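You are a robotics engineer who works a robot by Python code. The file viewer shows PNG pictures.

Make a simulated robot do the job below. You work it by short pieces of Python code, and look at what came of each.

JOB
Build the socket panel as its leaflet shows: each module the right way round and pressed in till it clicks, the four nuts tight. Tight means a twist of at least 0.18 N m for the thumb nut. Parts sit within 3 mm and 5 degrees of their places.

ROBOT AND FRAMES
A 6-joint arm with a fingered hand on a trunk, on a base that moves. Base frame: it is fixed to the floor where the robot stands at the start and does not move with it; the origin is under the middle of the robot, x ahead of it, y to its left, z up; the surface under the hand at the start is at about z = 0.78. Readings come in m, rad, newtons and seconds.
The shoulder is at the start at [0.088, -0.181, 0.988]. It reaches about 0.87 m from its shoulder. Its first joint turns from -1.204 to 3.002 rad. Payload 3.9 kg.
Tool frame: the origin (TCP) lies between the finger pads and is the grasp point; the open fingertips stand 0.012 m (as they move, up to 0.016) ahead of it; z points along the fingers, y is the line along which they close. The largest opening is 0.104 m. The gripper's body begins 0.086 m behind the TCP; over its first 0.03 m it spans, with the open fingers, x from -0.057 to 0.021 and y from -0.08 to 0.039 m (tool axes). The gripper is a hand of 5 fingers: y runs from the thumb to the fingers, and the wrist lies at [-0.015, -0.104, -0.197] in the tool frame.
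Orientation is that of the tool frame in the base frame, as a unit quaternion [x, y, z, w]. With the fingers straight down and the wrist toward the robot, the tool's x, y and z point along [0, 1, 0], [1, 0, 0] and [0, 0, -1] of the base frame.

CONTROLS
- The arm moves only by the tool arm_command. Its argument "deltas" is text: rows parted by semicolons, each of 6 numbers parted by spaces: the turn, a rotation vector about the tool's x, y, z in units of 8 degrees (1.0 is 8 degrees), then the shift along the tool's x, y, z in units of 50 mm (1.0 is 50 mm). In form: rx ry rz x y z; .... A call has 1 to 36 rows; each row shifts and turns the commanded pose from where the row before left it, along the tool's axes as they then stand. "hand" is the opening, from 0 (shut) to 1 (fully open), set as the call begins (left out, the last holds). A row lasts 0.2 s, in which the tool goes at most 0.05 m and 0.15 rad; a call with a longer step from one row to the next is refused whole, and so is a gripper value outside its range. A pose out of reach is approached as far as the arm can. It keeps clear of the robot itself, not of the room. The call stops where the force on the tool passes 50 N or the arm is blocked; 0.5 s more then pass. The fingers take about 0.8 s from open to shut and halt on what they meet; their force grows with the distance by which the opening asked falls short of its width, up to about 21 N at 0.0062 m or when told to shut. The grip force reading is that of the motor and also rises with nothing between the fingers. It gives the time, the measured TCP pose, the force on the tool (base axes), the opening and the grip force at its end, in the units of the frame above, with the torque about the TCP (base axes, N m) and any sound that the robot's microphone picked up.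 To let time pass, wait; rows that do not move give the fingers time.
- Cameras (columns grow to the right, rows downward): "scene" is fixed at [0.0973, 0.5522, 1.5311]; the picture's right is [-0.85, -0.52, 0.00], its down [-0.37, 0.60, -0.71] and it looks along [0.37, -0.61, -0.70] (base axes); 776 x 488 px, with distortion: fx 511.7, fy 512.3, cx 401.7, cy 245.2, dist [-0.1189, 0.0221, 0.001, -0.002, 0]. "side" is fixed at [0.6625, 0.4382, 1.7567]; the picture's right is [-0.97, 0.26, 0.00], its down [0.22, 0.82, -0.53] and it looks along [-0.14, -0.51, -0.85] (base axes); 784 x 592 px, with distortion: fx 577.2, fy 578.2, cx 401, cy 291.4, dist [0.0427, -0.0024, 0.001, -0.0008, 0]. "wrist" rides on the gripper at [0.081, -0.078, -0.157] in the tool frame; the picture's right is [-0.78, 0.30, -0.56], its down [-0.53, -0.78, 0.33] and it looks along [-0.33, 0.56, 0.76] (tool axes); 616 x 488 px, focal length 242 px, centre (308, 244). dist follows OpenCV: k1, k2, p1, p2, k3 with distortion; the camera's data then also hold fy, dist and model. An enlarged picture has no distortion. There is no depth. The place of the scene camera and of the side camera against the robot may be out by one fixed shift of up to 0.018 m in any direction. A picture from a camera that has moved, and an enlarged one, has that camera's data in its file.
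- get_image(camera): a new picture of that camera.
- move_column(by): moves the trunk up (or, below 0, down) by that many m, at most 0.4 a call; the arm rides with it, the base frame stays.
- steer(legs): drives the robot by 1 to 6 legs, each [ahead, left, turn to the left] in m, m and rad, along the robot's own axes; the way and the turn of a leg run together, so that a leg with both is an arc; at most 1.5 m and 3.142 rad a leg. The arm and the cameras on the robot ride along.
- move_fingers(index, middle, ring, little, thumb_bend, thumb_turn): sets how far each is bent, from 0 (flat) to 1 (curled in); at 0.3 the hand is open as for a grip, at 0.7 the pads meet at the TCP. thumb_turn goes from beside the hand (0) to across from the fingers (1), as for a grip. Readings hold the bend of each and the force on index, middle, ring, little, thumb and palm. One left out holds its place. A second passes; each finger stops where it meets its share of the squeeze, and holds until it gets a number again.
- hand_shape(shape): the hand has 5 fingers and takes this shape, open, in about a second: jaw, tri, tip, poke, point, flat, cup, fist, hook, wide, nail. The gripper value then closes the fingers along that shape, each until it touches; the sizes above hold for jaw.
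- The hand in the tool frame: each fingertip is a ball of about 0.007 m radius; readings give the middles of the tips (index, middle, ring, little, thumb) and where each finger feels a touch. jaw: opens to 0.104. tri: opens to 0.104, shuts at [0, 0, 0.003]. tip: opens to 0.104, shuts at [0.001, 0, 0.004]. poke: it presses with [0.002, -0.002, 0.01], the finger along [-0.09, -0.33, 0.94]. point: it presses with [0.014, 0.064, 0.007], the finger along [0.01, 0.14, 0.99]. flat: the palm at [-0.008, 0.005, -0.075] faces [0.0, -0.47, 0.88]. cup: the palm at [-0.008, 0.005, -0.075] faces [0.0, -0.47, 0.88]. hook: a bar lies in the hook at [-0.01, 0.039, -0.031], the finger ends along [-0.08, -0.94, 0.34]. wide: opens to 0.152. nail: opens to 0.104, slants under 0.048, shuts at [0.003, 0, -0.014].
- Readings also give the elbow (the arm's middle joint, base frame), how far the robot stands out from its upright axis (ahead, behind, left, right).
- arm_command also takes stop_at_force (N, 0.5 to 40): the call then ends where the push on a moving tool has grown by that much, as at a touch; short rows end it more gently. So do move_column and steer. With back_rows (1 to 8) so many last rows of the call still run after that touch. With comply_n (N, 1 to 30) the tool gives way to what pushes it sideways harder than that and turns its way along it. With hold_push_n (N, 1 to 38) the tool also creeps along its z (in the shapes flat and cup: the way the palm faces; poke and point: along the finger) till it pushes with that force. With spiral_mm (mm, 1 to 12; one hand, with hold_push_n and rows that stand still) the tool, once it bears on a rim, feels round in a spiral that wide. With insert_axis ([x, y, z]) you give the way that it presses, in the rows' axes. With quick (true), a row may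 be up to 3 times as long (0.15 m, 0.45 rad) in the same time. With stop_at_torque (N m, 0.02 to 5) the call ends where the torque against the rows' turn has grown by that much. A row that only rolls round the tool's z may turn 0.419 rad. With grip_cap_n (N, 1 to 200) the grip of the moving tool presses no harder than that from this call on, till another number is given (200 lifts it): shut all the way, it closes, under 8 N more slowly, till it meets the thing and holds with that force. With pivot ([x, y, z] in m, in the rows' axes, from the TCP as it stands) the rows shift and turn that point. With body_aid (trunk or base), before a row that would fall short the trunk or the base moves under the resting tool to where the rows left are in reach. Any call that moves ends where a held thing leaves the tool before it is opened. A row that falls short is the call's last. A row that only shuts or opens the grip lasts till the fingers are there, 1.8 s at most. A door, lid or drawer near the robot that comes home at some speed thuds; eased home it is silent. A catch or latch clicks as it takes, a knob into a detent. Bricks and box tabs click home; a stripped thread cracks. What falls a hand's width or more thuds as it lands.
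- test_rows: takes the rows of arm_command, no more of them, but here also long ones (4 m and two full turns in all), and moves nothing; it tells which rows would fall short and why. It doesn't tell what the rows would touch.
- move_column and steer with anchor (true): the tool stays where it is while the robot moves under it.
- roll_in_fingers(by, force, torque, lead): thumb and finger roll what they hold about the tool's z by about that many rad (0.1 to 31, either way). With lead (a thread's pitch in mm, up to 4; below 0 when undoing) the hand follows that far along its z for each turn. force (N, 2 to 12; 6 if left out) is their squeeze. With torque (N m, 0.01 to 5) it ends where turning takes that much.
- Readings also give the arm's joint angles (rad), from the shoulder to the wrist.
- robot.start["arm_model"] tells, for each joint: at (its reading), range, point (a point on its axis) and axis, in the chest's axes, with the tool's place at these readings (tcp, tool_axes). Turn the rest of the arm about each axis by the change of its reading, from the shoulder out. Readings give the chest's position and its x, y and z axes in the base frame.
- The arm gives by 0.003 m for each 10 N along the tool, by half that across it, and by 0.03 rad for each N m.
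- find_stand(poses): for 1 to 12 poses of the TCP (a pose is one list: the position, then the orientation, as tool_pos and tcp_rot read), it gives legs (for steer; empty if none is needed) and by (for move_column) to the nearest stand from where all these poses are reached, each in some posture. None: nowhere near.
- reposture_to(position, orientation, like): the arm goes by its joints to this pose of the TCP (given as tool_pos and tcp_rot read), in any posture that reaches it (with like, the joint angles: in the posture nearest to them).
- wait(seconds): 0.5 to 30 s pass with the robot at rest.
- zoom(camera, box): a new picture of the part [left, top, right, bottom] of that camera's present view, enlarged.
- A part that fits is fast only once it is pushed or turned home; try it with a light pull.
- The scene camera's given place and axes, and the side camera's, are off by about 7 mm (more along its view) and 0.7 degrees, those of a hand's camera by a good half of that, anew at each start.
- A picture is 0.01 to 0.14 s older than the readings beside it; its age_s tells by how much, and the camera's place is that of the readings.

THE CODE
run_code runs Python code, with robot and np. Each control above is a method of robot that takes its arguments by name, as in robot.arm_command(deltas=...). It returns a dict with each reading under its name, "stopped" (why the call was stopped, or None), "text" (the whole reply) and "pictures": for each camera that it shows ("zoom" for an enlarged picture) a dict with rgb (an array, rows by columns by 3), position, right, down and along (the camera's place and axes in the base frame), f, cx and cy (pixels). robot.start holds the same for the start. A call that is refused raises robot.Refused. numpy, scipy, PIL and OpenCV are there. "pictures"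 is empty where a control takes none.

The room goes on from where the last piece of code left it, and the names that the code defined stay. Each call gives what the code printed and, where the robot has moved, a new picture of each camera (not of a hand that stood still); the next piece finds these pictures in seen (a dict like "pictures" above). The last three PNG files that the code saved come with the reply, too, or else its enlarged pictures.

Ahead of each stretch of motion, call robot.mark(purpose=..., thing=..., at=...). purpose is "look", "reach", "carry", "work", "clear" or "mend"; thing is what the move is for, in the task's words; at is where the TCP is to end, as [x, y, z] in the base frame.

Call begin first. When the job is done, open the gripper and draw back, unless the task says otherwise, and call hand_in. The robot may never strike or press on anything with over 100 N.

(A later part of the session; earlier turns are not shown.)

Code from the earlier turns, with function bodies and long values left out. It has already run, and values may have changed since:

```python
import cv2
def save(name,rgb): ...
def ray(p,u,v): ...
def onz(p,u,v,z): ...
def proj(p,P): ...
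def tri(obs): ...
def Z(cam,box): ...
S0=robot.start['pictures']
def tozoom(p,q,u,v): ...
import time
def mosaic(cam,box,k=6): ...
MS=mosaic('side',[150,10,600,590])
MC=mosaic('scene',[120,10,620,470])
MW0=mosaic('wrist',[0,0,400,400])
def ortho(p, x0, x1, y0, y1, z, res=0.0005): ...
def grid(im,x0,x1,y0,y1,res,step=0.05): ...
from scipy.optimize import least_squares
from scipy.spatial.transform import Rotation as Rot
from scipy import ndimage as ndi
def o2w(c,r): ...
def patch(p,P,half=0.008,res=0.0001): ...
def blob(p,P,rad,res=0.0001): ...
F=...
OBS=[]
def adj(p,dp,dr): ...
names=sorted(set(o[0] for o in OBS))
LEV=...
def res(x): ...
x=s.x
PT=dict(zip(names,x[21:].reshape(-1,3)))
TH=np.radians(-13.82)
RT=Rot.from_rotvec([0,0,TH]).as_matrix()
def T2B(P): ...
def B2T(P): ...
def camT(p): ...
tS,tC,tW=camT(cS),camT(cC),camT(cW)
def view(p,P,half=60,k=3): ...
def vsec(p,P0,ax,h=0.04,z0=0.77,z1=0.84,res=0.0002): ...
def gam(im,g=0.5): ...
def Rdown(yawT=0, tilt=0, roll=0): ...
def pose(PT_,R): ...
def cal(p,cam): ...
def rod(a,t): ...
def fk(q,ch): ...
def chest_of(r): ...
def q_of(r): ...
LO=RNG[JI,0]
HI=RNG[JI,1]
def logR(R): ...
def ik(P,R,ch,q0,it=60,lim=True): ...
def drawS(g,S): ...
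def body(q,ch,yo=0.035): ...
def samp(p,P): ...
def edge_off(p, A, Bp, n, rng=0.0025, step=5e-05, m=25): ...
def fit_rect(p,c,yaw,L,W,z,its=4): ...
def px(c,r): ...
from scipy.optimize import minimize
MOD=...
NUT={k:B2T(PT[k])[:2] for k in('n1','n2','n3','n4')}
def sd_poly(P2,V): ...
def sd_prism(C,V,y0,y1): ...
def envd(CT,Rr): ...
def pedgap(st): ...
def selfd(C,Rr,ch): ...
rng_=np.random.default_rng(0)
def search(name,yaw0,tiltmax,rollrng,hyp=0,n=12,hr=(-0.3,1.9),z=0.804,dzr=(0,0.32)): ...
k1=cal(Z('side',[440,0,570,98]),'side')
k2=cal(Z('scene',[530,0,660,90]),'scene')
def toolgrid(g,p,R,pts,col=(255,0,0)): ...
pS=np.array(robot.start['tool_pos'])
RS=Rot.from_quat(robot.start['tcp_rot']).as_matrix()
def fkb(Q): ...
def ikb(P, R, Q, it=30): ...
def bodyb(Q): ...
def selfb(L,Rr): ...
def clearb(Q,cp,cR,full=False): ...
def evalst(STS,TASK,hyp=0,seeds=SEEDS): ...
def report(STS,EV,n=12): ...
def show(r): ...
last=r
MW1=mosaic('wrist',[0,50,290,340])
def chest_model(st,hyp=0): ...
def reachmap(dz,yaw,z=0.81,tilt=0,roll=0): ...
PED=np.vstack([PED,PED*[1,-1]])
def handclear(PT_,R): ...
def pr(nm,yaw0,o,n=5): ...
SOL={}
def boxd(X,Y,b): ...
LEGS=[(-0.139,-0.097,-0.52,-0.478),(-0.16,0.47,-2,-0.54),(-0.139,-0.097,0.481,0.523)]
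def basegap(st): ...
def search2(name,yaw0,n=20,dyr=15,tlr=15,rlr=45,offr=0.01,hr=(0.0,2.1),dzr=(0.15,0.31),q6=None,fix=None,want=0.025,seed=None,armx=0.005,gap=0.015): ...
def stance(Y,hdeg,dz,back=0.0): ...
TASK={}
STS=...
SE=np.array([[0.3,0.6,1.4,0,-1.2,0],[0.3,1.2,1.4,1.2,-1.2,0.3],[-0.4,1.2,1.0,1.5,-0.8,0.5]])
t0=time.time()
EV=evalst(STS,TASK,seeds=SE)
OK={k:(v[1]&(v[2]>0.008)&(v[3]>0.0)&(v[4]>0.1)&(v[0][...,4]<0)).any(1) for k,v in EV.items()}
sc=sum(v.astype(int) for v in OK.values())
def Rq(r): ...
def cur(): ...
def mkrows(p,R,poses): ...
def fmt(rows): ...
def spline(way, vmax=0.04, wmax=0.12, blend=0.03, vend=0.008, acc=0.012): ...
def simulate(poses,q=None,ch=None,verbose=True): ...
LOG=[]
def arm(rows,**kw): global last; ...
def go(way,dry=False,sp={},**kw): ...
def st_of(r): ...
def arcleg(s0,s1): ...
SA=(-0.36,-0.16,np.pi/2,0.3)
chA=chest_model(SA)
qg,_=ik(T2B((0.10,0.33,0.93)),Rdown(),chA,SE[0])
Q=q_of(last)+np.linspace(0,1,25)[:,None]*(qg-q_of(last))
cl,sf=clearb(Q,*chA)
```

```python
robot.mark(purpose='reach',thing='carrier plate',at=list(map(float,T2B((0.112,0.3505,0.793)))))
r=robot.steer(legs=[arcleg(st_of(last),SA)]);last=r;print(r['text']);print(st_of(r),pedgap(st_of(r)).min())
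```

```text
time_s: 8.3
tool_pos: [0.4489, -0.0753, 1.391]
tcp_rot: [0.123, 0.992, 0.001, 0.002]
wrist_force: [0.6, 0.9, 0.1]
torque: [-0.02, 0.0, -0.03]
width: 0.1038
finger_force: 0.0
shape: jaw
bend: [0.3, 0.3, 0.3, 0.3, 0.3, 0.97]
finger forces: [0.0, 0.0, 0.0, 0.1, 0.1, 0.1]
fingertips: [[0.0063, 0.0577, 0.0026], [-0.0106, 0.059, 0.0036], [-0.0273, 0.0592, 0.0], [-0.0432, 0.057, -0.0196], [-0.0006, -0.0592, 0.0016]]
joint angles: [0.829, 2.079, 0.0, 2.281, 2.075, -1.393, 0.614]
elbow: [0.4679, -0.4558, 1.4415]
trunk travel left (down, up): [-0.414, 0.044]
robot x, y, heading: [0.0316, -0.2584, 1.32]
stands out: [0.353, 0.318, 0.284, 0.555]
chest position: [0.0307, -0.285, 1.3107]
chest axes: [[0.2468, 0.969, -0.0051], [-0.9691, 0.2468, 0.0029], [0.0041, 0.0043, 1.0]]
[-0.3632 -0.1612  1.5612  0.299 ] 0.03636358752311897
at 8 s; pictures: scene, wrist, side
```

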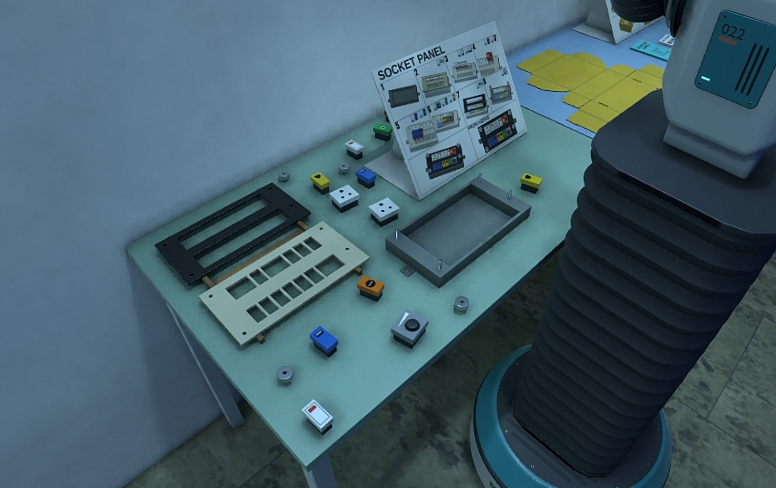

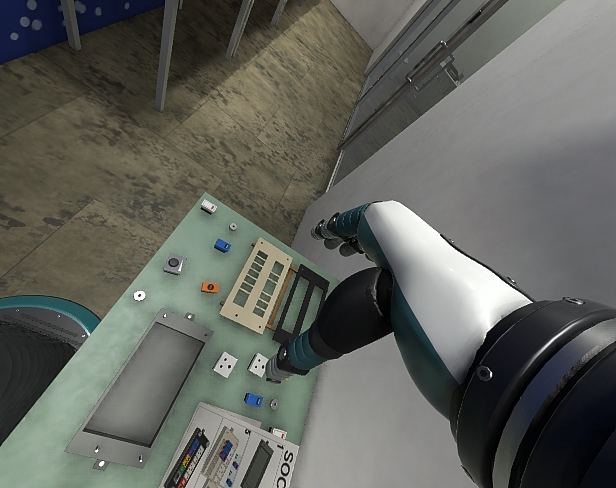

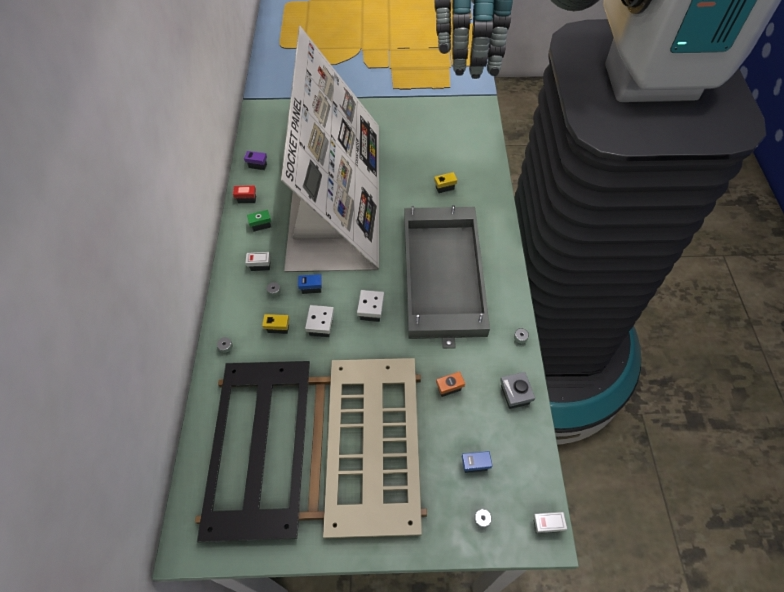

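```python
MW2=mosaic('wrist',[60,180,335,488]);MW2['pose']=cur()
def q7(q): return [float(v) for v in (q[0],q[1],0,q[2],q[3],q[4],q[5])]
def repo(PT_,R,like):
    global last
    r=robot.reposture_to(position=list(map(float,T2B(PT_))),orientation=list(map(float,Rot.from_matrix(R).as_quat())),like=q7(like));last=r;show(r);print(r['joint angles']);return r
def shape(s):
    global last
    r=robot.hand_shape(shape=s);last=r;print(r['shape'],r['width'],r['bend'],r['fingertips']);return r
shape('tri')
qg,e=ik(T2B((0.112,0.3505,0.86)),Rdown(),chest_of(last),SE[0]);print(qg,e)
Q=q_of(last)+np.linspace(0,1,25)[:,None]*(qg-q_of(last));cl,sf=clearb(Q,*chest_of(last));print(cl.min(),sf.min())
repo((0.112,0.3505,0.86),Rdown(),qg);print(last['text'])
```

```text
tri 0.1022 [0.31, 0.3, 0.92, 0.92, 0.3, 0.97] [[0.0081, 0.0581, 0.0034], [-0.0092, 0.0594, 0.0041], [-0.0266, -0.0071, -0.0496], [-0.0369, -0.0087, -0.0556], [-0.0006, -0.0592, 0.0016]]
[ 0.5645  0.2547  0.9716 -0.4266 -1.4606  1.463 ] 1.4515950931260345e-08
0.10500000573671019 0.10599487611208273
t 15.0 stop None T [0.113  0.3501 0.8598] F [0.7, 1.0, 0.7] M [-0.01, -0.03, -0.01] w 0.1022 ff [0.0, 0.0, 0.1, 0.1, 0.1, 0.0]
[0.55, 0.258, 0.0, 1.011, -0.421, -1.484, 1.452]
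time_s: 15.0
tool_pos: [0.6162, 0.1244, 0.8598]
tcp_rot: [0.786, 0.618, -0.002, 0.0]
wrist_force: [0.7, 1.0, 0.7]
torque: [-0.01, -0.03, -0.01]
width: 0.1022
finger_force: 0.0
shape: tri
bend: [0.31, 0.3, 0.95, 0.96, 0.3, 0.97]
finger forces: [0.0, 0.0, 0.1, 0.1, 0.1, 0.0]
fingertips: [[0.0081, 0.0581, 0.0034], [-0.0092, 0.0594, 0.0041], [-0.0245, -0.0072, -0.0551], [-0.0358, -0.0077, -0.0618], [-0.0002, -0.0593, 0.0026]]
joint angles: [0.55, 0.258, 0.0, 1.011, -0.421, -1.484, 1.452]
elbow: [0.341, -0.128, 1.0517]
trunk travel left (down, up): [-0.414, 0.044]
robot x, y, heading: [0.0316, -0.2584, 1.32]
stands out: [0.539, 0.318, 0.284, 0.546]
chest position: [0.0293, -0.2827, 1.3106]
chest axes: [[0.2471, 0.969, -0.0073], [-0.969, 0.2472, 0.0029], [0.0046, 0.0063, 1.0]]
at 15 s; pictures: scene, wrist, side, 173_zoom.png, 174_zoom.png, 175_zoom.png
```

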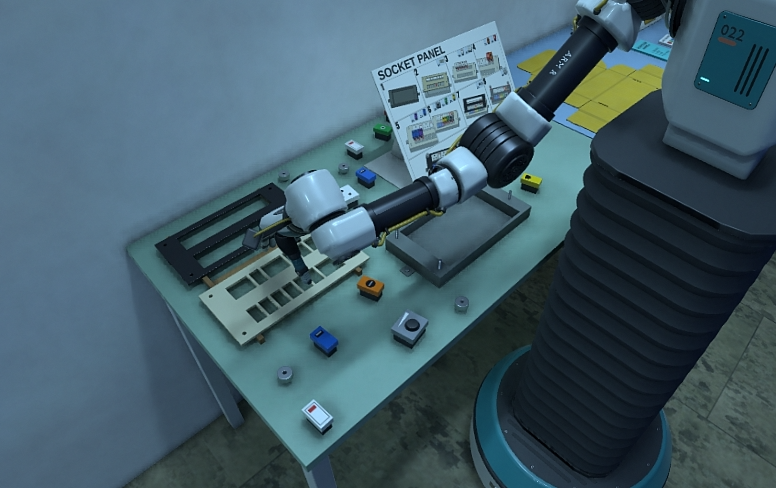

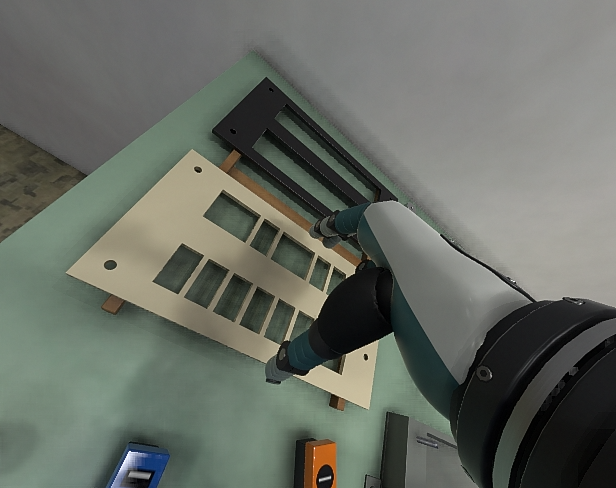

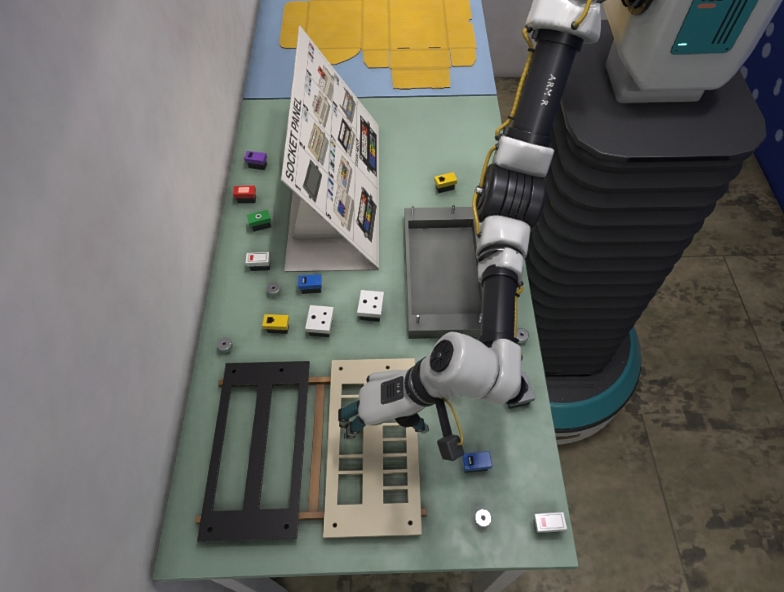

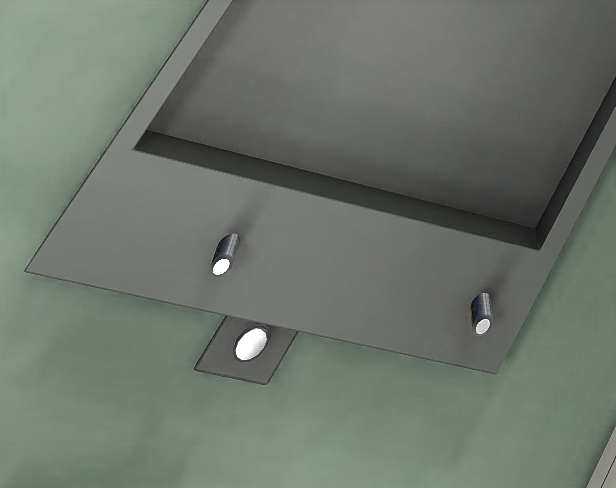

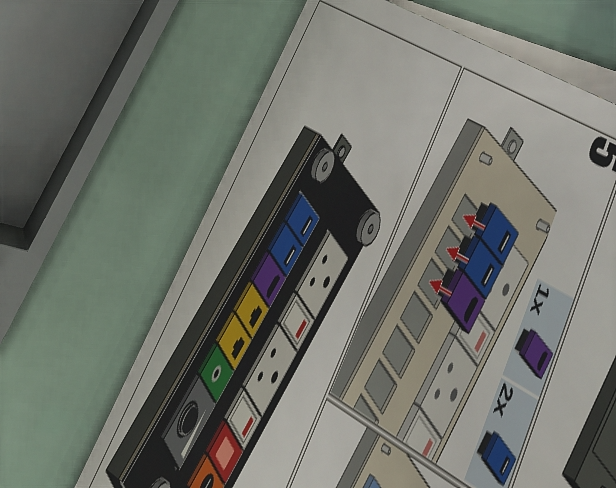

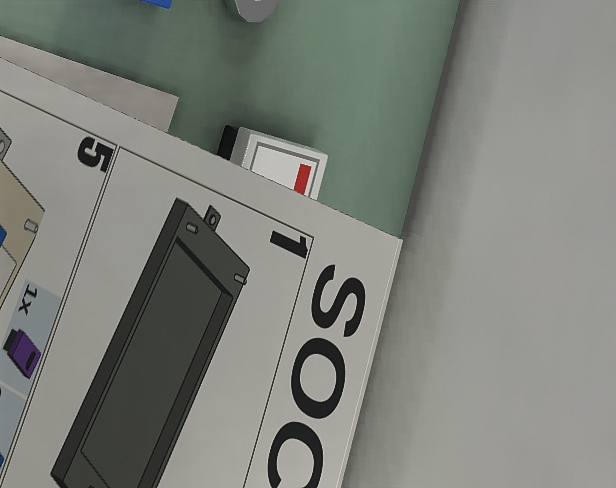

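```python
MW3=mosaic('wrist',[60,70,420,488]);MW3['pose']=cur()
WV=[MW0,MW1,MW2,MW3]
def wadj(m,he,dp=np.zeros(3),dr=np.zeros(3)):
    A=np.stack([m['right'],m['down'],m['along']],1)
    return adj(m,A@he[:3]+dp,A@he[3:]+dr)
A0=np.stack([MW0['right'],MW0['down'],MW0['along']],1);he=np.r_[A0.T@x[12:15],A0.T@x[15:18]]
RAD={k:v[3] for k,v in F.items()}
vis={1:['cTL','cBL','cTR','cBR','vBL','vTR','vBR','A0','A1','A2','B0','B1','B2','n1','n2','n4','or'],2:['cTL','cBL','cTR','cBR','vBL','A0','A1','A2','B0','B1','B2','n2','n3','n4','or'],3:['cTL','cBL','cBR','vBL','or']}
OBW=[];rows=[]
for vi,ks in vis.items():
    c=wadj(WV[vi],he);row=[]
    for k in ks:
        P,r_=blob(c,PT[k],RAD[k]);P,r_=blob(c,P,RAD[k])
        im=patch(c,P,RAD[k]*2,RAD[k]*4/80)[:80,:80].copy();im=np.clip(im*(120/max(im.mean(),1)),0,255).astype(np.uint8)
        cv2.circle(im,(40,40),int(round(r_/(RAD[k]*4/80))),(255,0,0),1);cv2.putText(im,k,(0,10),0,0.4,(0,255,255),1);row.append(im)
        OBW.append((k,vi,proj(c,P)));print(vi,k,((P-PT[k])@RT*1000).round(1)[:2],round(r_*1000,2),end='; ')
    print();rows.append(np.hstack(row+[np.zeros((80,80,3),np.uint8)]*(17-len(row))))
save('f.png',np.vstack(rows));save('f2.png',np.zeros((8,8,3),np.uint8)+0)
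```

```text
1 cTL [-0.3 -1.7] 3.67; 1 cBL [-0.1 -1.6] 3.69; 1 cTR [-0.2 -0.8] 3.67; 1 cBR [-0.1 -0.9] 3.68; 1 vBL [-0.3 -1.2] 3.3; 1 vTR [-0.6 -0.8] 3.5; 1 vBR [-0.4 -0.8] 3.58; 1 A0 [-0.3 -0.6] 4.2; 1 A1 [-0.3 -0.6] 3.22; 1 A2 [-0.3 -0.6] 3.21; 1 B0 [-0.1 -0.6] 4.21; 1 B1 [-0.1 -0.6] 3.23; 1 B2 [-0.1 -0.5] 3.23; 1 n1 [-0.6 -0.7] 3.12; 1 n2 [-0.4 -0.5] 3.16; 1 n4 [ 0.4 -0.9] 3.81; 1 or [ 0.2 -1. ] 9.05; 
2 cTL [-3.2 -1.5] 3.66; 2 cBL [-2.9 -1.6] 3.68; 2 cTR [-2.7 -0.5] 3.68; 2 cBR [-2.6 -0.6] 3.7; 2 vBL [-3.  -0.7] 3.21; 2 A0 [-2.7 -0.3] 4.22; 2 A1 [-2.7 -0.3] 3.24; 2 A2 [-2.6 -0.3] 3.23; 2 B0 [-2.5 -0.3] 4.24; 2 B1 [-2.5 -0.3] 3.26; 2 B2 [-2.4 -0.3] 3.26; 2 n2 [-2.5 -0.3] 3.26; 2 n3 [-2.6 -1.7] 3.46; 2 n4 [-2.  -0.8] 3.92; 2 or [-2.4 -0.7] 9.05; 
3 cTL [5.7 4. ] 5.66; 3 cBL [9.8 3.7] 4.61; 3 cBR [9.2 6.3] 4.59; 3 vBL [-5.3 -0.3] 3.57; 3 or [-13.4  -2.9] 12.94;
at 15 s; pictures: f.png, f2.png
```

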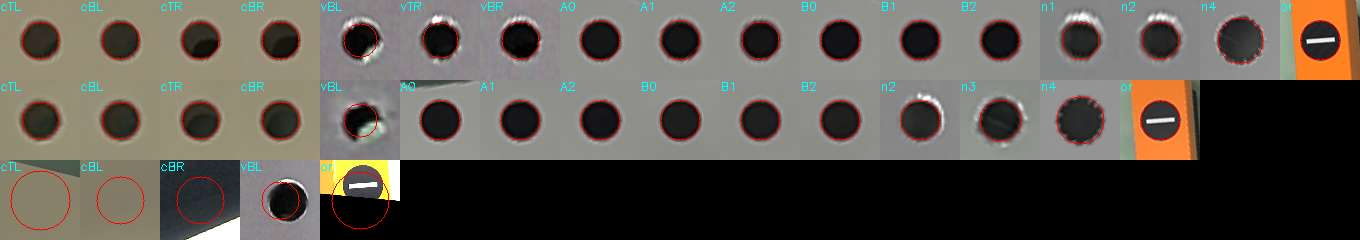

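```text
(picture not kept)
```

```python
B=(-0.05,0.42,0.18,0.52);im=grid(ortho(camT(wadj(MW3,he)),*B,0.7952,0.0005),*B,0.0005)
for k in PT:
    t_=B2T(PT[k]);cv2.drawMarker(im,(int((B[3]-t_[1])/.0005),int((B[1]-t_[0])/.0005)),(255,0,0),0,9)
save('o3.png',im)
for m in WV:
    p_,R_=m['pose'];print(R_.T@(m['position']-p_),R_.T@m['right'],R_.T@m['down'],R_.T@m['along'])
kk=cal(Z('side',[325,370,455,468]),'side');p_,R_=cur();save('k1.png',toolgrid(kk,p_,R_,last['fingertips']))
kk2=cal(Z('scene',[230,195,360,290]),'scene');save('k2.png',toolgrid(kk2,p_,R_,last['fingertips']))
```

```text
[ 0.0808 -0.0774 -0.1579] [-0.776   0.2948 -0.5575] [-0.5346 -0.7765  0.3335] [-0.3346  0.5569  0.7601]
[ 0.0806 -0.0755 -0.1584] [-0.7757  0.2971 -0.5567] [-0.5357 -0.7763  0.3321] [-0.3334  0.5559  0.7614]
[ 0.0802 -0.0761 -0.1577] [-0.7764  0.2963 -0.5564] [-0.5339 -0.7783  0.3305] [-0.335   0.5536  0.7624]
[ 0.0831 -0.0785 -0.158 ] [-0.7764  0.2937 -0.5576] [-0.5326 -0.7788  0.3313] [-0.337   0.5542  0.7611]
at 15 s; pictures: o3.png, k1.png, k2.png
```

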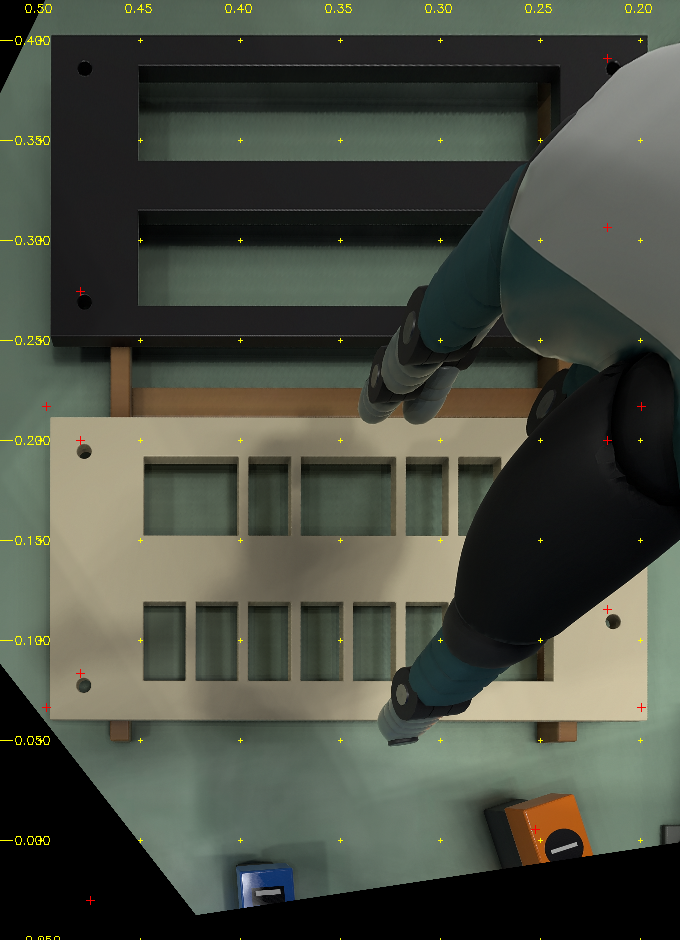

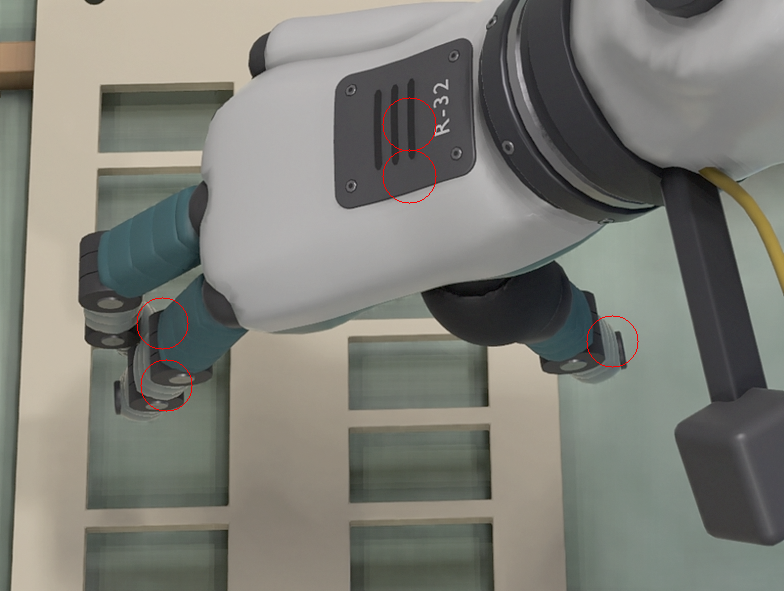

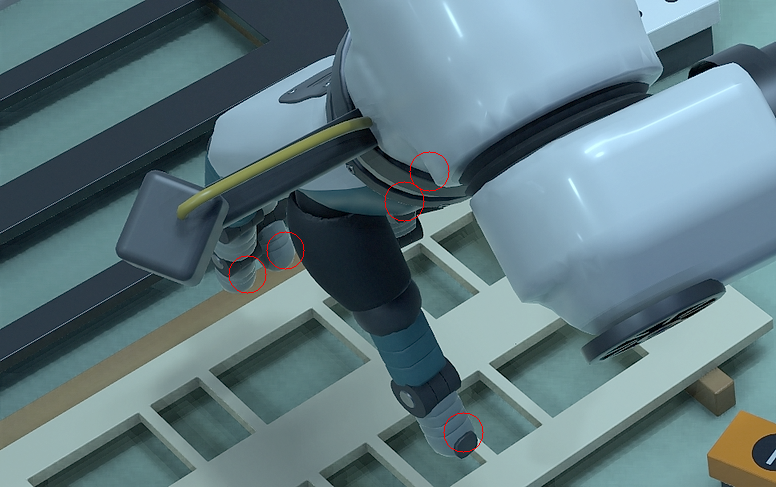

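```python
c3=wadj(MW3,he);OBW=[o for o in OBW if o[1]!=3 and not(o[0] in('vBL',))]
for k,d_ in dict(cTL=(-.0055,-.002),cBL=(-.006,-.0015),cBR=(-.006,-.003),vBL=(-.005,-.002)).items():
    P,r_=blob(c3,PT[k]+RT@[*d_,0],RAD[k]);OBW.append((k,3,proj(c3,P)));print(k,(P-PT[k])@RT*1000,r_)
ALL=[(k,('S','C',0)[ci],uv) for k,ci,uv in OBS]+OBW
P0=np.array([PT[n] for n in names])
def cams_of(y):
    d={'S':adj(MS,y[0:3],y[3:6]),'C':adj(MC,y[6:9],y[9:12])}
    for i in range(4): d[i]=wadj(WV[i],y[12:18],y[21+6*i:24+6*i],y[24+6*i:27+6*i])
    return d
def res2(y):
    cams=cams_of(y);sh=y[18:21];P=y[45:].reshape(-1,3);ix=names.index
    r=[(proj(cams[ci],P[ix(k)])-uv)/(0.5 if ci!=3 else 1.0) for k,ci,uv in ALL]
    r+=[(y[0:3]-sh)/.005,y[3:6]/.008,(y[6:9]-sh)/.005,y[9:12]/.008,y[12:15]/.0025,y[15:18]/.004,sh/.01]
    for i in range(4): r+=[y[21+6*i:24+6*i]/.0025,y[24+6*i:27+6*i]/.004]
    for g in LEV:
        z=P[[ix(n) for n in g],2];r.append((z-z.mean())/.0001)
    r.append([(np.linalg.norm(P[ix('cTL')]-P[ix('cTR')])-0.2622)/.0002,(np.linalg.norm(P[ix('cTL')]-P[ix('cBL')])-0.116)/.0002])
    return np.concatenate(r)
s=least_squares(res2,np.r_[x[:12],he,x[18:21],np.zeros(24),P0.ravel()],loss='soft_l1',x_scale=0.001);y=s.x
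print(y[:45].reshape(-1,3));PT2=dict(zip(names,y[45:].reshape(-1,3)))
rr=res2(y)[:2*len(ALL)];print(np.sqrt((rr**2).mean()),np.abs(rr).max())
for n in names: print(n,B2T(PT2[n]),((PT2[n]-PT[n])@RT*1000).round(1))
```

```text
cTL [-5.451  -1.6676  0.    ] 0.0036974869319030476
cBL [-5.85   -1.4063  0.    ] 0.003718732714952069
cBR [-5.9769 -2.6293  0.    ] 0.003711664299749435
vBL [-5.2529 -1.6849  0.    ] 0.0036196180620784875
[[ 0.0112 -0.0059 -0.0125]
 [-0.0159  0.0026 -0.0016]
 [ 0.0134  0.0022 -0.0076]
 [-0.0006  0.0021  0.0047]
 [-0.0005  0.0003 -0.0011]
 [ 0.0047 -0.0019 -0.0028]
 [ 0.0113 -0.0014 -0.0089]
 [-0.001   0.0006  0.0001]
 [ 0.0002  0.0007  0.0011]
 [-0.0012  0.0005  0.0003]
 [ 0.0007  0.0011  0.001 ]
 [ 0.0002 -0.0004 -0.0002]
 [ 0.0018  0.      0.0002]
 [ 0.0016 -0.0005  0.0002]
 [-0.0005 -0.0008  0.002 ]]
0.3613500090332932 2.38606469854858
A0 [0.2483 0.1164 0.8108] [-4.7  1.   2.4]
A1 [0.2296 0.1282 0.8108] [-4.7  0.9  2.4]
A2 [0.2273 0.1093 0.8108] [-4.6  1.   2.4]
B0 [0.1528 0.0844 0.8109] [-4.2  0.9  2.4]
B1 [0.1343 0.0965 0.8109] [-4.1  0.8  2.4]
B2 [0.1318 0.0776 0.8109] [-4.1  0.9  2.4]
cBL [0.0785 0.4785 0.7977] [-4.9 -1.3  2.5]
cBR [0.1111 0.2164 0.7977] [-4.3  0.1  2.5]
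cTL [0.1945 0.4788 0.7977] [-5.4 -1.   2.5]
cTR [0.1951 0.2166 0.7977] [-4.7  0.4  2.5]
hBL [-0.0782  0.1484  0.8096] [-3.2 -0.   2.5]
hBR [-0.0778 -0.1472  0.8097] [-2.4  1.4  2.4]
hTL [0.0713 0.1489 0.8096] [-3.9  0.4  2.4]
hTR [ 0.072  -0.1467  0.8096] [-3.2  1.8  2.4]
iBR [-0.0711 -0.1135  0.8096] [-2.5  1.2  2.5]
iTR [ 0.0651 -0.113   0.8096] [-3.2  1.6  2.4]
n1 [0.4106 0.1608 0.7977] [-5.7  1.2  2.5]
n2 [0.333  0.0406 0.7977] [-4.9  1.5  2.5]
n3 [-0.0346  0.4734  0.7977] [-4.3 -1.5  2.5]
n4 [-0.1386  0.1548  0.7977] [-2.9 -0.3  2.4]
or [0.0011 0.2518 0.8109] [-3.9 -0.3  2.4]
pBL [0.0616 0.4954 0.7977] [-4.8 -1.4  2.5]
pBR [0.0622 0.1992 0.7977] [-4.   0.1  2.5]
pTL [0.2111 0.4957 0.7977] [-5.6 -1.   2.5]
pTR [0.2122 0.1996 0.7977] [-4.8  0.5  2.5]
vBL [0.2685 0.4789 0.7977] [-5.8 -0.8  2.5]
vBR [0.3011 0.2168 0.7977] [-5.3  0.6  2.5]
vTR [0.3851 0.2171 0.7977] [-5.7  0.8  2.5]
at 15 s; pictures: none, as the robot has not moved
```

```python
oldS=tS;PT=PT2
d_=PT['hBL']+PT['hTL']-PT['hBR']-PT['hTR']+PT['pBL']+PT['pTL']-PT['pBR']-PT['pTR'];TH=np.arctan2(d_[1],d_[0])-np.pi/2;RT=rod([0,0,1],TH)
OT=np.mean([PT[k] for k in('hBL','hBR','hTL','hTR')],0);OT[2]=0;print(np.degrees(TH),OT)
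CAL={'side':(y[0:3].copy(),y[3:6].copy()),'scene':(y[6:9].copy(),y[9:12].copy())}
def calT(p,cam): return camT(adj(p,*CAL[cam]))
tS,tC=calT(MS,'side'),calT(MC,'scene')
ZT=0.7818;ZH=0.8097;ZP=0.7977;ZM=0.8109
def remap(P,z0,z1): return onz(tS,*proj(oldS,[P[0],P[1],z0]),z1)
MOD={k:(*remap(v,0.8084,ZM)[:2],v[2]) for k,v in MOD.items()};NUT={k:B2T(PT[k])[:2] for k in NUT}
for k,v in MOD.items(): print(k,np.round(v,4))
for k in('cTL','cBL','cTR','cBR','vBL','vTR','vBR','hBL','hTR','iBR','iTR','n1','n2','n3','n4'): print(k,B2T(PT[k]))
def rectE(cx,cy,L,W,z):
    c=[np.array([cx+a*L/2,cy+b*W/2,z]) for a,b in((1,1),(-1,1),(-1,-1),(1,-1))];return [(c[i],c[(i+1)%4]) for i in range(4)]
def circE(cx,cy,r_,z,n=12): 
    c=[np.array([cx+r_*np.cos(a),cy+r_*np.sin(a),z]) for a in np.arange(n)*2*np.pi/n];return [(c[i],c[(i+1)%n]) for i in range(n)]
STUD={'FL':(0.058,0.1311),'NL':(-0.058,0.1311),'FR':(0.058,-0.1311),'NR':(-0.026,-0.1311)}
SLOT={'sockA':(0.036,0.078,1),'sockB':(0.036,0.0,1),'sw1':(0.036,0.039,0),'sw2':(0.036,-0.039,0),'red':(0.036,-0.065,0),'orange':(0.036,-0.091,0),
      'blue1':(-0.036,0.091,0),'blue2':(-0.036,0.065,0),'purple':(-0.036,0.039,0),'yel1':(-0.036,0.013,0),'yel2':(-0.036,-0.013,0),'green':(-0.036,-0.039,0),'dim':(-0.036,-0.078,1)}
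def pts_of(E,step=0.004,trim=0.001):
    P=[];D=[]
    for a,b in E:
        L=np.linalg.norm(b-a);t=(b-a)/L;tr=trim if L>0.008 else 0;n=max(1,int((L-2*tr)/step))
        for s_ in (np.arange(n)+0.5)/n: P.append(a+t*(tr+s_*(L-2*tr)));D.append(t)
    return np.array(P),np.array(D)
E_car=rectE(0,0,0.1497,0.296,0)+sum([rectE(a,b,0.0388,0.0472 if big else 0.0212,0) for a,b,big in SLOT.values()],[])+sum([circE(*v,0.0037,0) for v in STUD.values()],[])
E_cov=rectE(0,0,0.1497,0.296,0)+rectE(0.036,0,0.0476,0.2095,0)+rectE(-0.036,0,0.0476,0.2095,0)+sum([circE(*v,0.0037,0) for v in STUD.values()],[])
E_hou=rectE(0,0,0.1497,0.296,0)+rectE(0,0,0.136,0.228,0)
def E_mod(big,z=0): return rectE(0,0,0.0448,0.0508 if big else 0.0248,z)
def place(PD,t,R): return PD[0]@R.T+t,PD[1]@R.T
def Rz(deg): return rod([0,0,1],np.radians(deg))
def grads(c,sig):
    key=('g',sig)
    if key not in c:
        I=cv2.GaussianBlur(np.log(c['rgb'].astype(np.float32)+25),(0,0),sig);c[key]=(cv2.Sobel(I,cv2.CV_32F,1,0)/8,cv2.Sobel(I,cv2.CV_32F,0,1)/8)
    return c[key]
def rs(img,uv):
    sh=uv.shape[:-1];u=uv.reshape(-1,2).astype(np.float32);n=len(u);m=-(-n//1000)*1000;u=np.vstack([u,np.zeros((m-n,2),np.float32)]).reshape(-1,1000,2)
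    return cv2.remap(img,u[...,0],u[...,1],cv2.INTER_LINEAR).reshape(m,-1)[:n].reshape(*sh,-1)
def nrm(c,P,D):
    uv=proj(c,P);t=proj(c,P+D*1e-3)-uv;t/=np.linalg.norm(t,axis=-1,keepdims=True)+1e-12;return uv,np.stack([-t[...,1],t[...,0]],-1)
def gmag(c,uv,n,sig):
    gx,gy=grads(c,sig);return np.linalg.norm(rs(gx,uv)*n[...,:1]+rs(gy,uv)*n[...,1:],axis=-1)*sig
def inview(c,P):
    uv=proj(c,P);H,W=c['rgb'].shape[:2];ok=((P-c['position'])@c['along']>0.02)&(uv[:,0]>6)&(uv[:,1]>6)&(uv[:,0]<W-6)&(uv[:,1]<H-6)
    if 'mask' in c: ok&=rs(c['mask'],uv)[:,0]>0
    return ok
def move6(P,D,v,c0):
    R=Rot.from_rotvec(v[3:]).as_matrix();return (P-c0)@R.T+c0+v[:3],D@R.T
def efit(cams,P,D,c0,sig_t=(.005,.005,.005),sig_r=(.01,.01,.01),coarse=(0.008,0.008,0.006),cstep=0.001,verbose=True,rngs=(0.0015,0.001,0.0006,0.0005),vis=None,thr=0.012):
    # rigid motion (shift, turn about c0) of the model edges that best fits the pictures
    v=np.zeros(6);sel=[inview(c,P)&(True if vis is None else vis[i]) for i,c in enumerate(cams)]
    if coarse is not None:
        G=np.stack(np.meshgrid(*[np.arange(-np.floor(a/cstep+1e-6),np.floor(a/cstep+1e-6)+1)*cstep for a in coarse],indexing='ij'),-1).reshape(-1,3);sc=np.zeros(len(G))
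        for c,ok in zip(cams,sel):
            i=np.where(ok)[0];i=i[::max(1,len(i)//250)]
            if not len(i): continue
            uv,n=nrm(c,P[i],D[i]);ppm=c['f']/np.median((P[i]-c['position'])@c['along']);sg=float(max(1.5,round(ppm*cstep*0.45)))
            sc+=np.minimum(gmag(c,proj(c,P[i][None]+G[:,None]),np.broadcast_to(n,(len(G),)+n.shape),sg),0.12).mean(1)
        v[:3]=G[np.argmax(sc)]
    for rg in rngs:
        Pm,Dm=move6(P,D,v,c0);data=[]
        for c,ok in zip(cams,sel):
            if not ok.any(): continue
            uv,n=nrm(c,Pm[ok],Dm[ok]);ppm=c['f']/((Pm[ok]-c['position'])@c['along']);s_=np.linspace(-1,1,41)[None]*(rg*ppm[:,None]+1)
            g=gmag(c,uv[:,None]+s_[...,None]*n[:,None],np.repeat(n[:,None],41,1),1.2);i=np.argmax(g*(1-0.4*np.linspace(-1,1,41)**2),1);ar=np.arange(len(i));good=(i>1)&(i<39)&(g[ar,i]>thr)
            w=np.clip(g-0.7*g[ar,i][:,None],0,None)*(np.abs(s_-s_[ar,i][:,None])<2.5);so=(w*s_).sum(1)/(w.sum(1)+1e-12)
            data.append((c,np.where(ok)[0][good],(uv+so[:,None]*n)[good],n[good],ppm[good]))
        def f(v):
            Pm,_=move6(P,D,v,c0);return np.concatenate([((proj(c,Pm[i])-t)*n).sum(1)/pp/0.00012 for c,i,t,n,pp in data])
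        v=least_squares(lambda v:np.r_[f(v),v[:3]/np.array(sig_t),v[3:]/np.array(sig_r)],v,loss='cauchy',x_scale=1e-3).x if False else irls(f,v,np.r_[sig_t,sig_r])
    r_=f(v)*0.12
    if verbose: print('efit shift mm',(v[:3]*1000).round(2),'turn deg',np.degrees(v[3:]).round(2),'n',[len(d[1]) for d in data],'of',[int(o.sum()) for o in sel],'med res mm %.3f'%np.median(np.abs(r_)))
    return v
def irls(f,v,sg):
    for it in range(8):
        r_=f(v);J=np.stack([(f(v+np.eye(6)[k]*1e-5)-r_)/1e-5 for k in range(6)],1);w=1/(1+(r_/(1.5 if it>2 else 4))**2)*0.25
        v=v-np.linalg.solve(J.T@(J*w[:,None])+np.diag(1/sg**2),J.T@(w*r_)+v/sg**2)
    return v
def overlay(c,P,name,maxw=1300,g=0.7):
    im=gam(c['rgb'],g).copy();s_=min(1,maxw/max(im.shape[:2]));im=cv2.resize(im,None,fx=s_,fy=s_,interpolation=cv2.INTER_AREA)
    for u,v in (proj(c,P[inview(c,P)])+0.5)*s_-0.5: cv2.circle(im,(int(round(u*8)),int(round(v*8))),8,(255,0,0),-1,cv2.LINE_AA,3)
    save(name,im)
PD_car,PD_cov,PD_hou=pts_of(E_car),pts_of(E_cov),pts_of(E_hou)
CAR=np.array([*(np.mean([B2T(PT[k])[:2]-STUD[s_] for k,s_ in(('cTL','FL'),('cBL','NL'),('cTR','FR'),('cBR','NR'))],0)),ZP]);COV=np.array([*(np.mean([B2T(PT[k])[:2]-STUD[s_] for k,s_ in(('vBL','NL'),('vTR','FR'),('vBR','NR'))],0)),ZP]);print(CAR,COV)
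for PD,t in((PD_car,CAR),(PD_cov,COV),(PD_hou,np.array([0,0,ZH]))):
    P,D=place(PD,t,np.eye(3));efit([tS,tC],P,D,t,coarse=None)
```

```text
-13.686609054722565 [ 0.4199 -0.187   0.    ]
sockA [ 0.2402  0.1167 -6.8   ]
sockB [ 0.1448  0.0852 -7.4   ]
sw1 [-0.1306  0.4834  1.5   ]
sw2 [ 0.3708 -0.0245  1.7   ]
red [ 0.4195 -0.2058  1.2   ]
orange [ 0.0046  0.2511 18.2   ]
blue1 [0.2639 0.0321 2.7   ]
blue2 [-0.028  0.388  4.2  ]
purple [  0.4069  -0.3083 -11.2   ]
yel1 [ 0.3217  0.1205 -3.8   ]
yel2 [-0.0186 -0.2293 16.    ]
green [ 0.3801 -0.1312 17.5   ]
dim [-0.111   0.2651 11.9   ]
cTL [0.1988 0.4775 0.7977]
cBL [0.0828 0.4775 0.7977]
cTR [0.1987 0.2153 0.7977]
cBR [0.1148 0.2153 0.7977]
vBL [0.2728 0.4774 0.7977]
vTR [0.3887 0.2153 0.7977]
vBR [0.3047 0.2153 0.7977]
hBL [-0.0747  0.1478  0.8096]
hTR [ 0.0749 -0.1478  0.8096]
iBR [-0.0681 -0.1142  0.8096]
iTR [ 0.068  -0.114   0.8096]
n1 [0.4141 0.159  0.7977]
n2 [0.3363 0.0389 0.7977]
n3 [-0.0304  0.4726  0.7977]
n4 [-0.135   0.1543  0.7977]
[0.1408 0.3464 0.7977] [0.3308 0.3464 0.7977]
efit shift mm [ 0.06 -0.03 -0.13] turn deg [-0.01 -0.09 -0.02] n [646, 646] of [646, 646] med res mm 0.059
efit shift mm [ 0.17 -0.07 -0.29] turn deg [-0.04 -0.06 -0.06] n [513, 514] of [514, 514] med res mm 0.159
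efit shift mm [-0.26  0.34  0.18] turn deg [ 0.01 -0.11  0.  ] n [396, 395] of [396, 396] med res mm 0.107
at 15 s; pictures: none, as the robot has not moved
```

```python
HPOLY=np.array([(305,215),(365,195),(400,195),(470,245),(540,292),(700,290),(700,600),(452,600),(448,400),(400,345),(340,362),(272,392),(256,372),(278,335),(325,290),(325,262),(305,240)],float)
def addmask(m,poly=HPOLY):
    H,W=m['rgb'].shape[:2];k=np.ones((H,W),np.uint8);uv=(poly-[308,244])/241.6*m['f']+[m['cx'],m['cy']];cv2.fillPoly(k,[uv.astype(np.int32)],0)
    k&=cv2.erode((m['rgb'].max(2)>0).astype(np.uint8)|0,np.ones((1,1),np.uint8))|1;m['mask']=k.astype(np.float32);return m
def campose(c):
    A=np.stack([c['right'],c['down'],c['along']],1);U,_,Vt=np.linalg.svd(A);return np.array(c['position']),U@Vt
def setcam(c,o,A):
    q=dict(c);q['position']=o;q['right'],q['down'],q['along']=A.T;return q
def locate(c,P,D,c0,**kw):
    v=efit([c],P,D,c0,**kw);R=Rot.from_rotvec(v[3:]).as_matrix();o,A=campose(c)
    return setcam(c,R.T@(o-c0-v[:3])+c0,R.T@A)
def cat(*a): return np.vstack([p[0] for p in a]),np.vstack([p[1] for p in a])
he=y[12:18].copy()
w3=addmask(camT(wadj(MW3,he)))
P,D=cat(place(PD_car,CAR,np.eye(3)),place(PD_cov,COV,np.eye(3)))
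w3t=locate(w3,P,D,CAR);overlay(w3t,P,'ov.png')
ks,kc=camT(adj(robot.zoom(camera='side',box=[325,370,455,468])['pictures']['zoom'],*CAL['side'])),calT(Z('scene',[230,195,360,290]),'scene')
# camera in tool frame (mean of the given values, with the fitted mount error)
os_,As_=[],[]
for m in WV:
    p_,R_=m['pose'];o,A=campose(wadj(m,he));os_.append(R_.T@(o-p_));As_.append(R_.T@A)
HEo=np.mean(os_,0);HEA=Rot.from_matrix(As_).mean().as_matrix();print(HEo)
def tool_of(c):
    o,A=campose(c);R=A@HEA.T;return o-R@HEo,R
pT,RTl=tool_of(w3t);print('tool by camera',pT,'reported',B2T(cur()[0]),np.degrees(logR(RTl@(RT.T@cur()[1]).T)))
kw=Z('wrist',[240,195,400,400]);kw=setcam(kw,*campose(w3t))
tips=np.array(last['fingertips'])[[0,1,4]]
ims=[]
for g in(ks,kc,kw):
    row=[]
    for t_ in tips:
        Pt=pT+RTl@t_;d=(Pt-g['position'])@g['along'];ppm=g['f']/d;k_=11000/ppm;uv=proj(g,Pt)
        im=cv2.warpAffine(gam(g['rgb'],0.7),np.float32([[k_,0,170-k_*uv[0]],[0,k_,170-k_*uv[1]]]),(340,340),flags=cv2.INTER_CUBIC);cv2.circle(im,(170,170),77,(255,0,0),1);cv2.drawMarker(im,(170,170),(255,0,0),0,8);row.append(im)
    ims.append(np.hstack(row))
save('t.png',np.vstack(ims))
```

```text
efit shift mm [-2.12  0.09 -0.36] turn deg [-0.05  0.02 -0.18] n [789] of [789] med res mm 0.080
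[ 0.0818 -0.0779 -0.1585]
tool by camera [0.1172 0.3504 0.8602] reported [0.117  0.349  0.8598] [ 0.0077 -0.0069  0.0431]
at 15 s; pictures: ov.png, t.png
```

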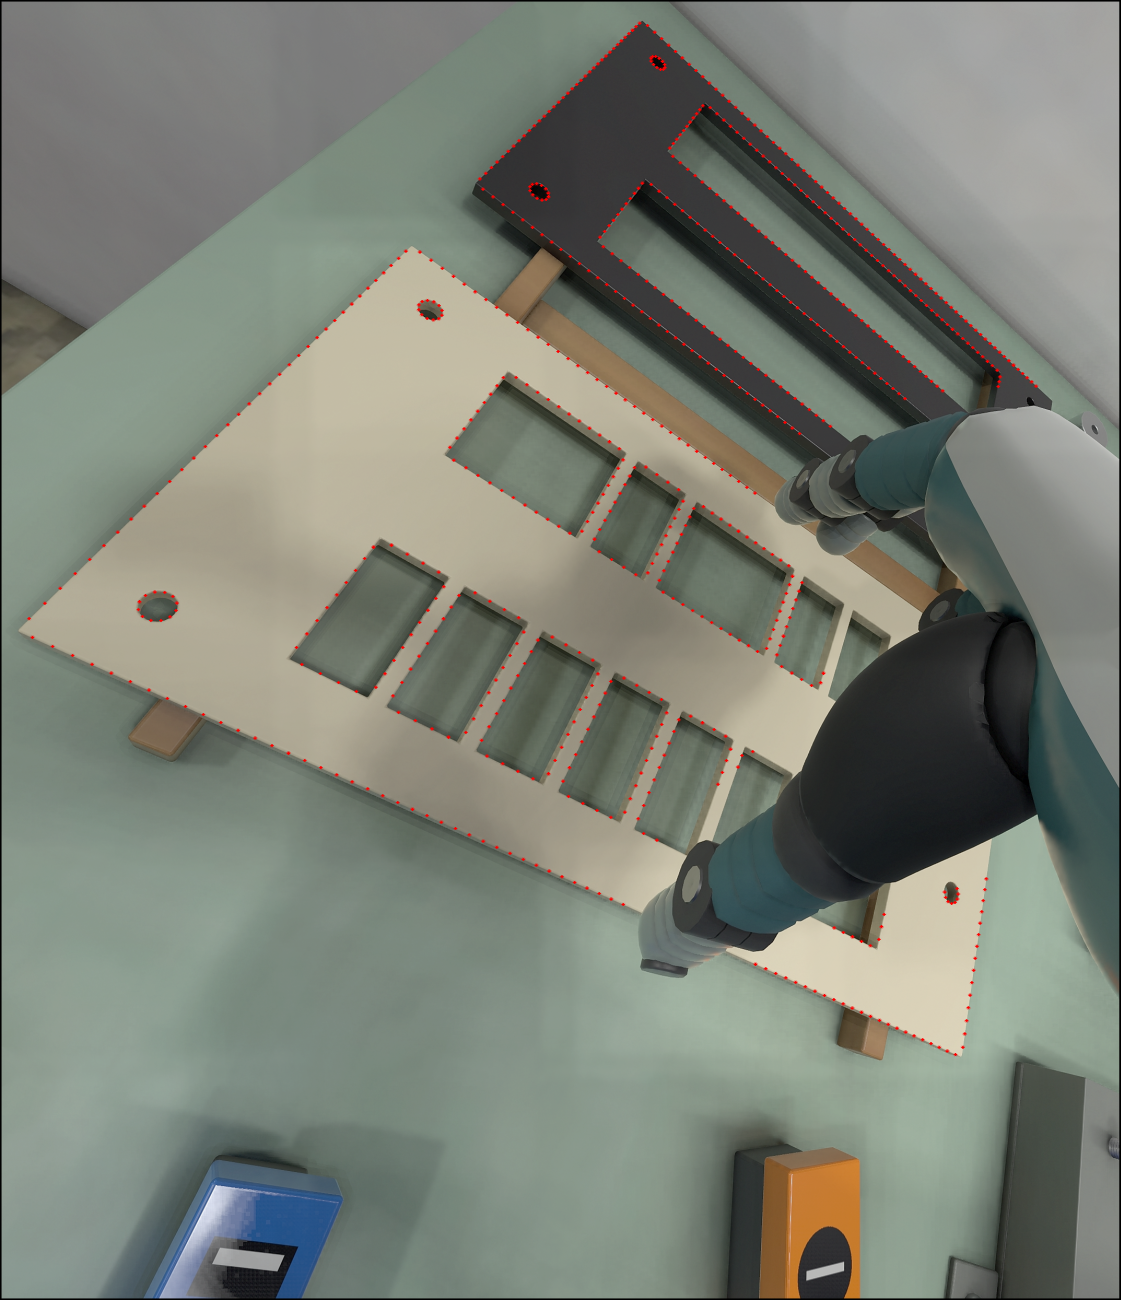

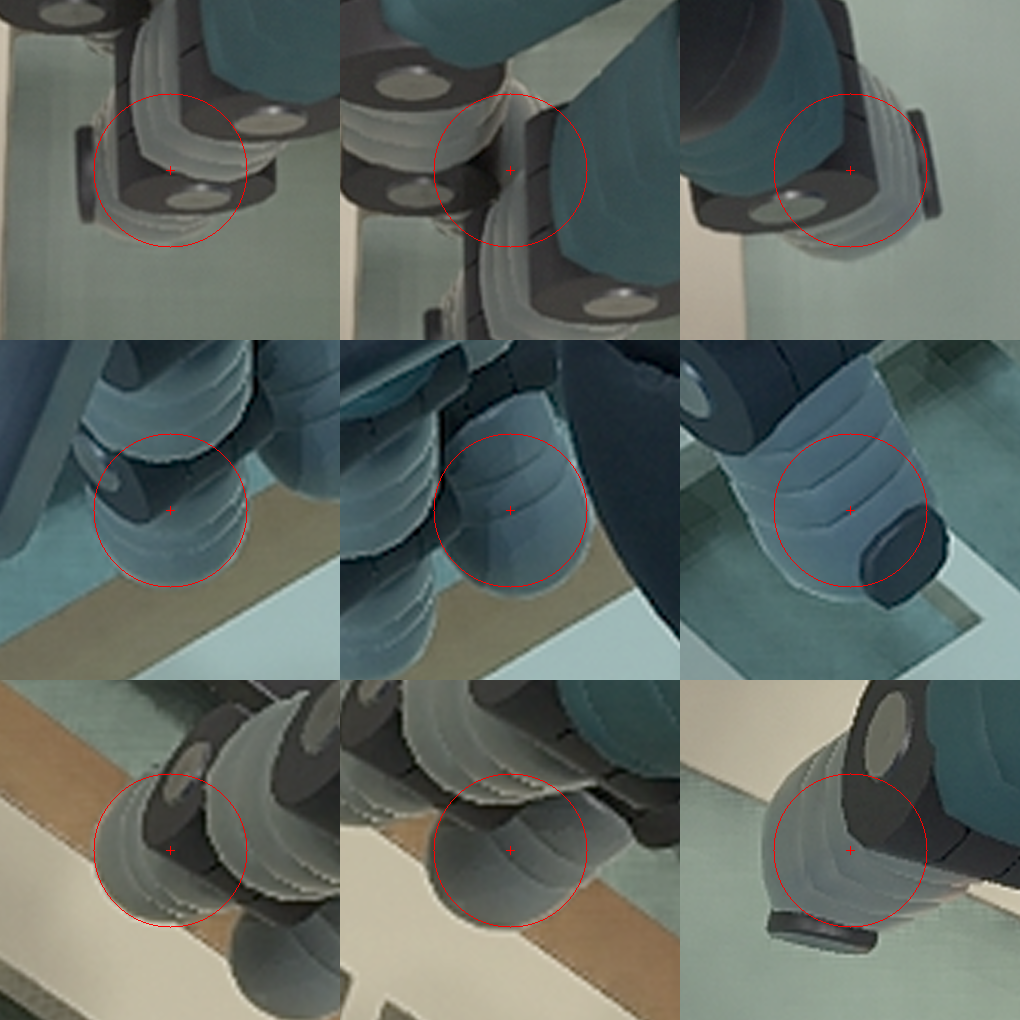

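```python
OFF=pT-B2T(cur()[0]);print(OFF)
tg=np.array([0.1117,0.3468,0.798])-OFF
go([(tg+[0,0,0.02],Rdown()),(tg,Rdown())],dry=True)
go([(tg+[0,0,0.02],Rdown()),(tg,Rdown())],sp=dict(vmax=0.02,vend=0.004,acc=0.006,blend=0.01))
def wview(box=(60,70,420,488),k=3):
    m=mosaic('wrist',list(box),k);return addmask(camT(wadj(m,he)))
def where(PDs,c0,box=(60,70,420,488),k=3,name=None,coarse=(0.005,0.005,0.004),**kw):
    global OFF,ROFF,wc
    w=wview(box,k);P,D=cat(*PDs);wc=locate(w,P,D,np.array(c0),coarse=coarse,**kw);p,R=tool_of(wc);OFF=p-B2T(cur()[0]);ROFF=R@(RT.T@cur()[1]).T
    print('tool',p,'off mm',(OFF*1000).round(1),'rot vs down',np.degrees(logR(R@(RT.T@Rdown()).T)).round(2),'roff',np.degrees(logR(ROFF)).round(2))
    if name: overlay(wc,P,name)
    return p,R
I3=np.eye(3)
pT,RTl=where([place(PD_car,CAR,I3),place(PD_cov,COV,I3)],CAR,box=(0,70,420,488),name='ov.png')
print(pT+np.array(last['fingertips'])[[0,1,4]]@RTl.T)
```

```text
[0.0002 0.0014 0.0004]
rows 4 ikerr 0.0000 clear board/wedge/wall/table [0.255 0.285 0.304 0.043] self 0.102 jmargin 0.58 maxdq 0.07 |q6|min 1.28 qend [ 0.57  0.23  0.76 -0.47 -1.28  1.57]
every row is in reach
fingertips at the last pose, as now bent (base frame): [[0.667, 0.117, 0.795], [0.664, 0.1, 0.794], [0.596, 0.1, 0.853], [0.593, 0.09, 0.86], [0.551, 0.137, 0.796]]
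rows 6 ikerr 0.0000 clear board/wedge/wall/table [0.255 0.285 0.303 0.043] self 0.102 jmargin 0.57 maxdq 0.04 |q6|min 1.28 qend [ 0.57  0.23  0.76 -0.47 -1.28  1.57]
t 16.7 stop None T [0.11   0.3456 0.797 ] F [0.1, 0.6, -0.2] M [-0.01, -0.01, -0.01] w 0.1022 ff [0.0, 0.0, 0.1, 0.1, 0.0, 0.0]
   joints allow a turn about the tool's z of : [0.349, -2.269]
   err mm [-1.4694  0.2655 -0.621 ] deg [ 0.0193 -0.1609  0.0397]
efit shift mm [-1.25 -0.68  0.18] turn deg [-0.01  0.03 -0.11] n [688] of [688] med res mm 0.126
tool [0.1114 0.3469 0.7979] off mm [1.4 1.3 0.9] rot vs down [ 0.03 -0.15  0.08] roff [0.01 0.01 0.05]
[[0.1695 0.3551 0.7947]
 [0.1708 0.3378 0.794 ]
 [0.0521 0.3466 0.7952]]
at 17 s; pictures: scene, wrist, side, ov.png
```

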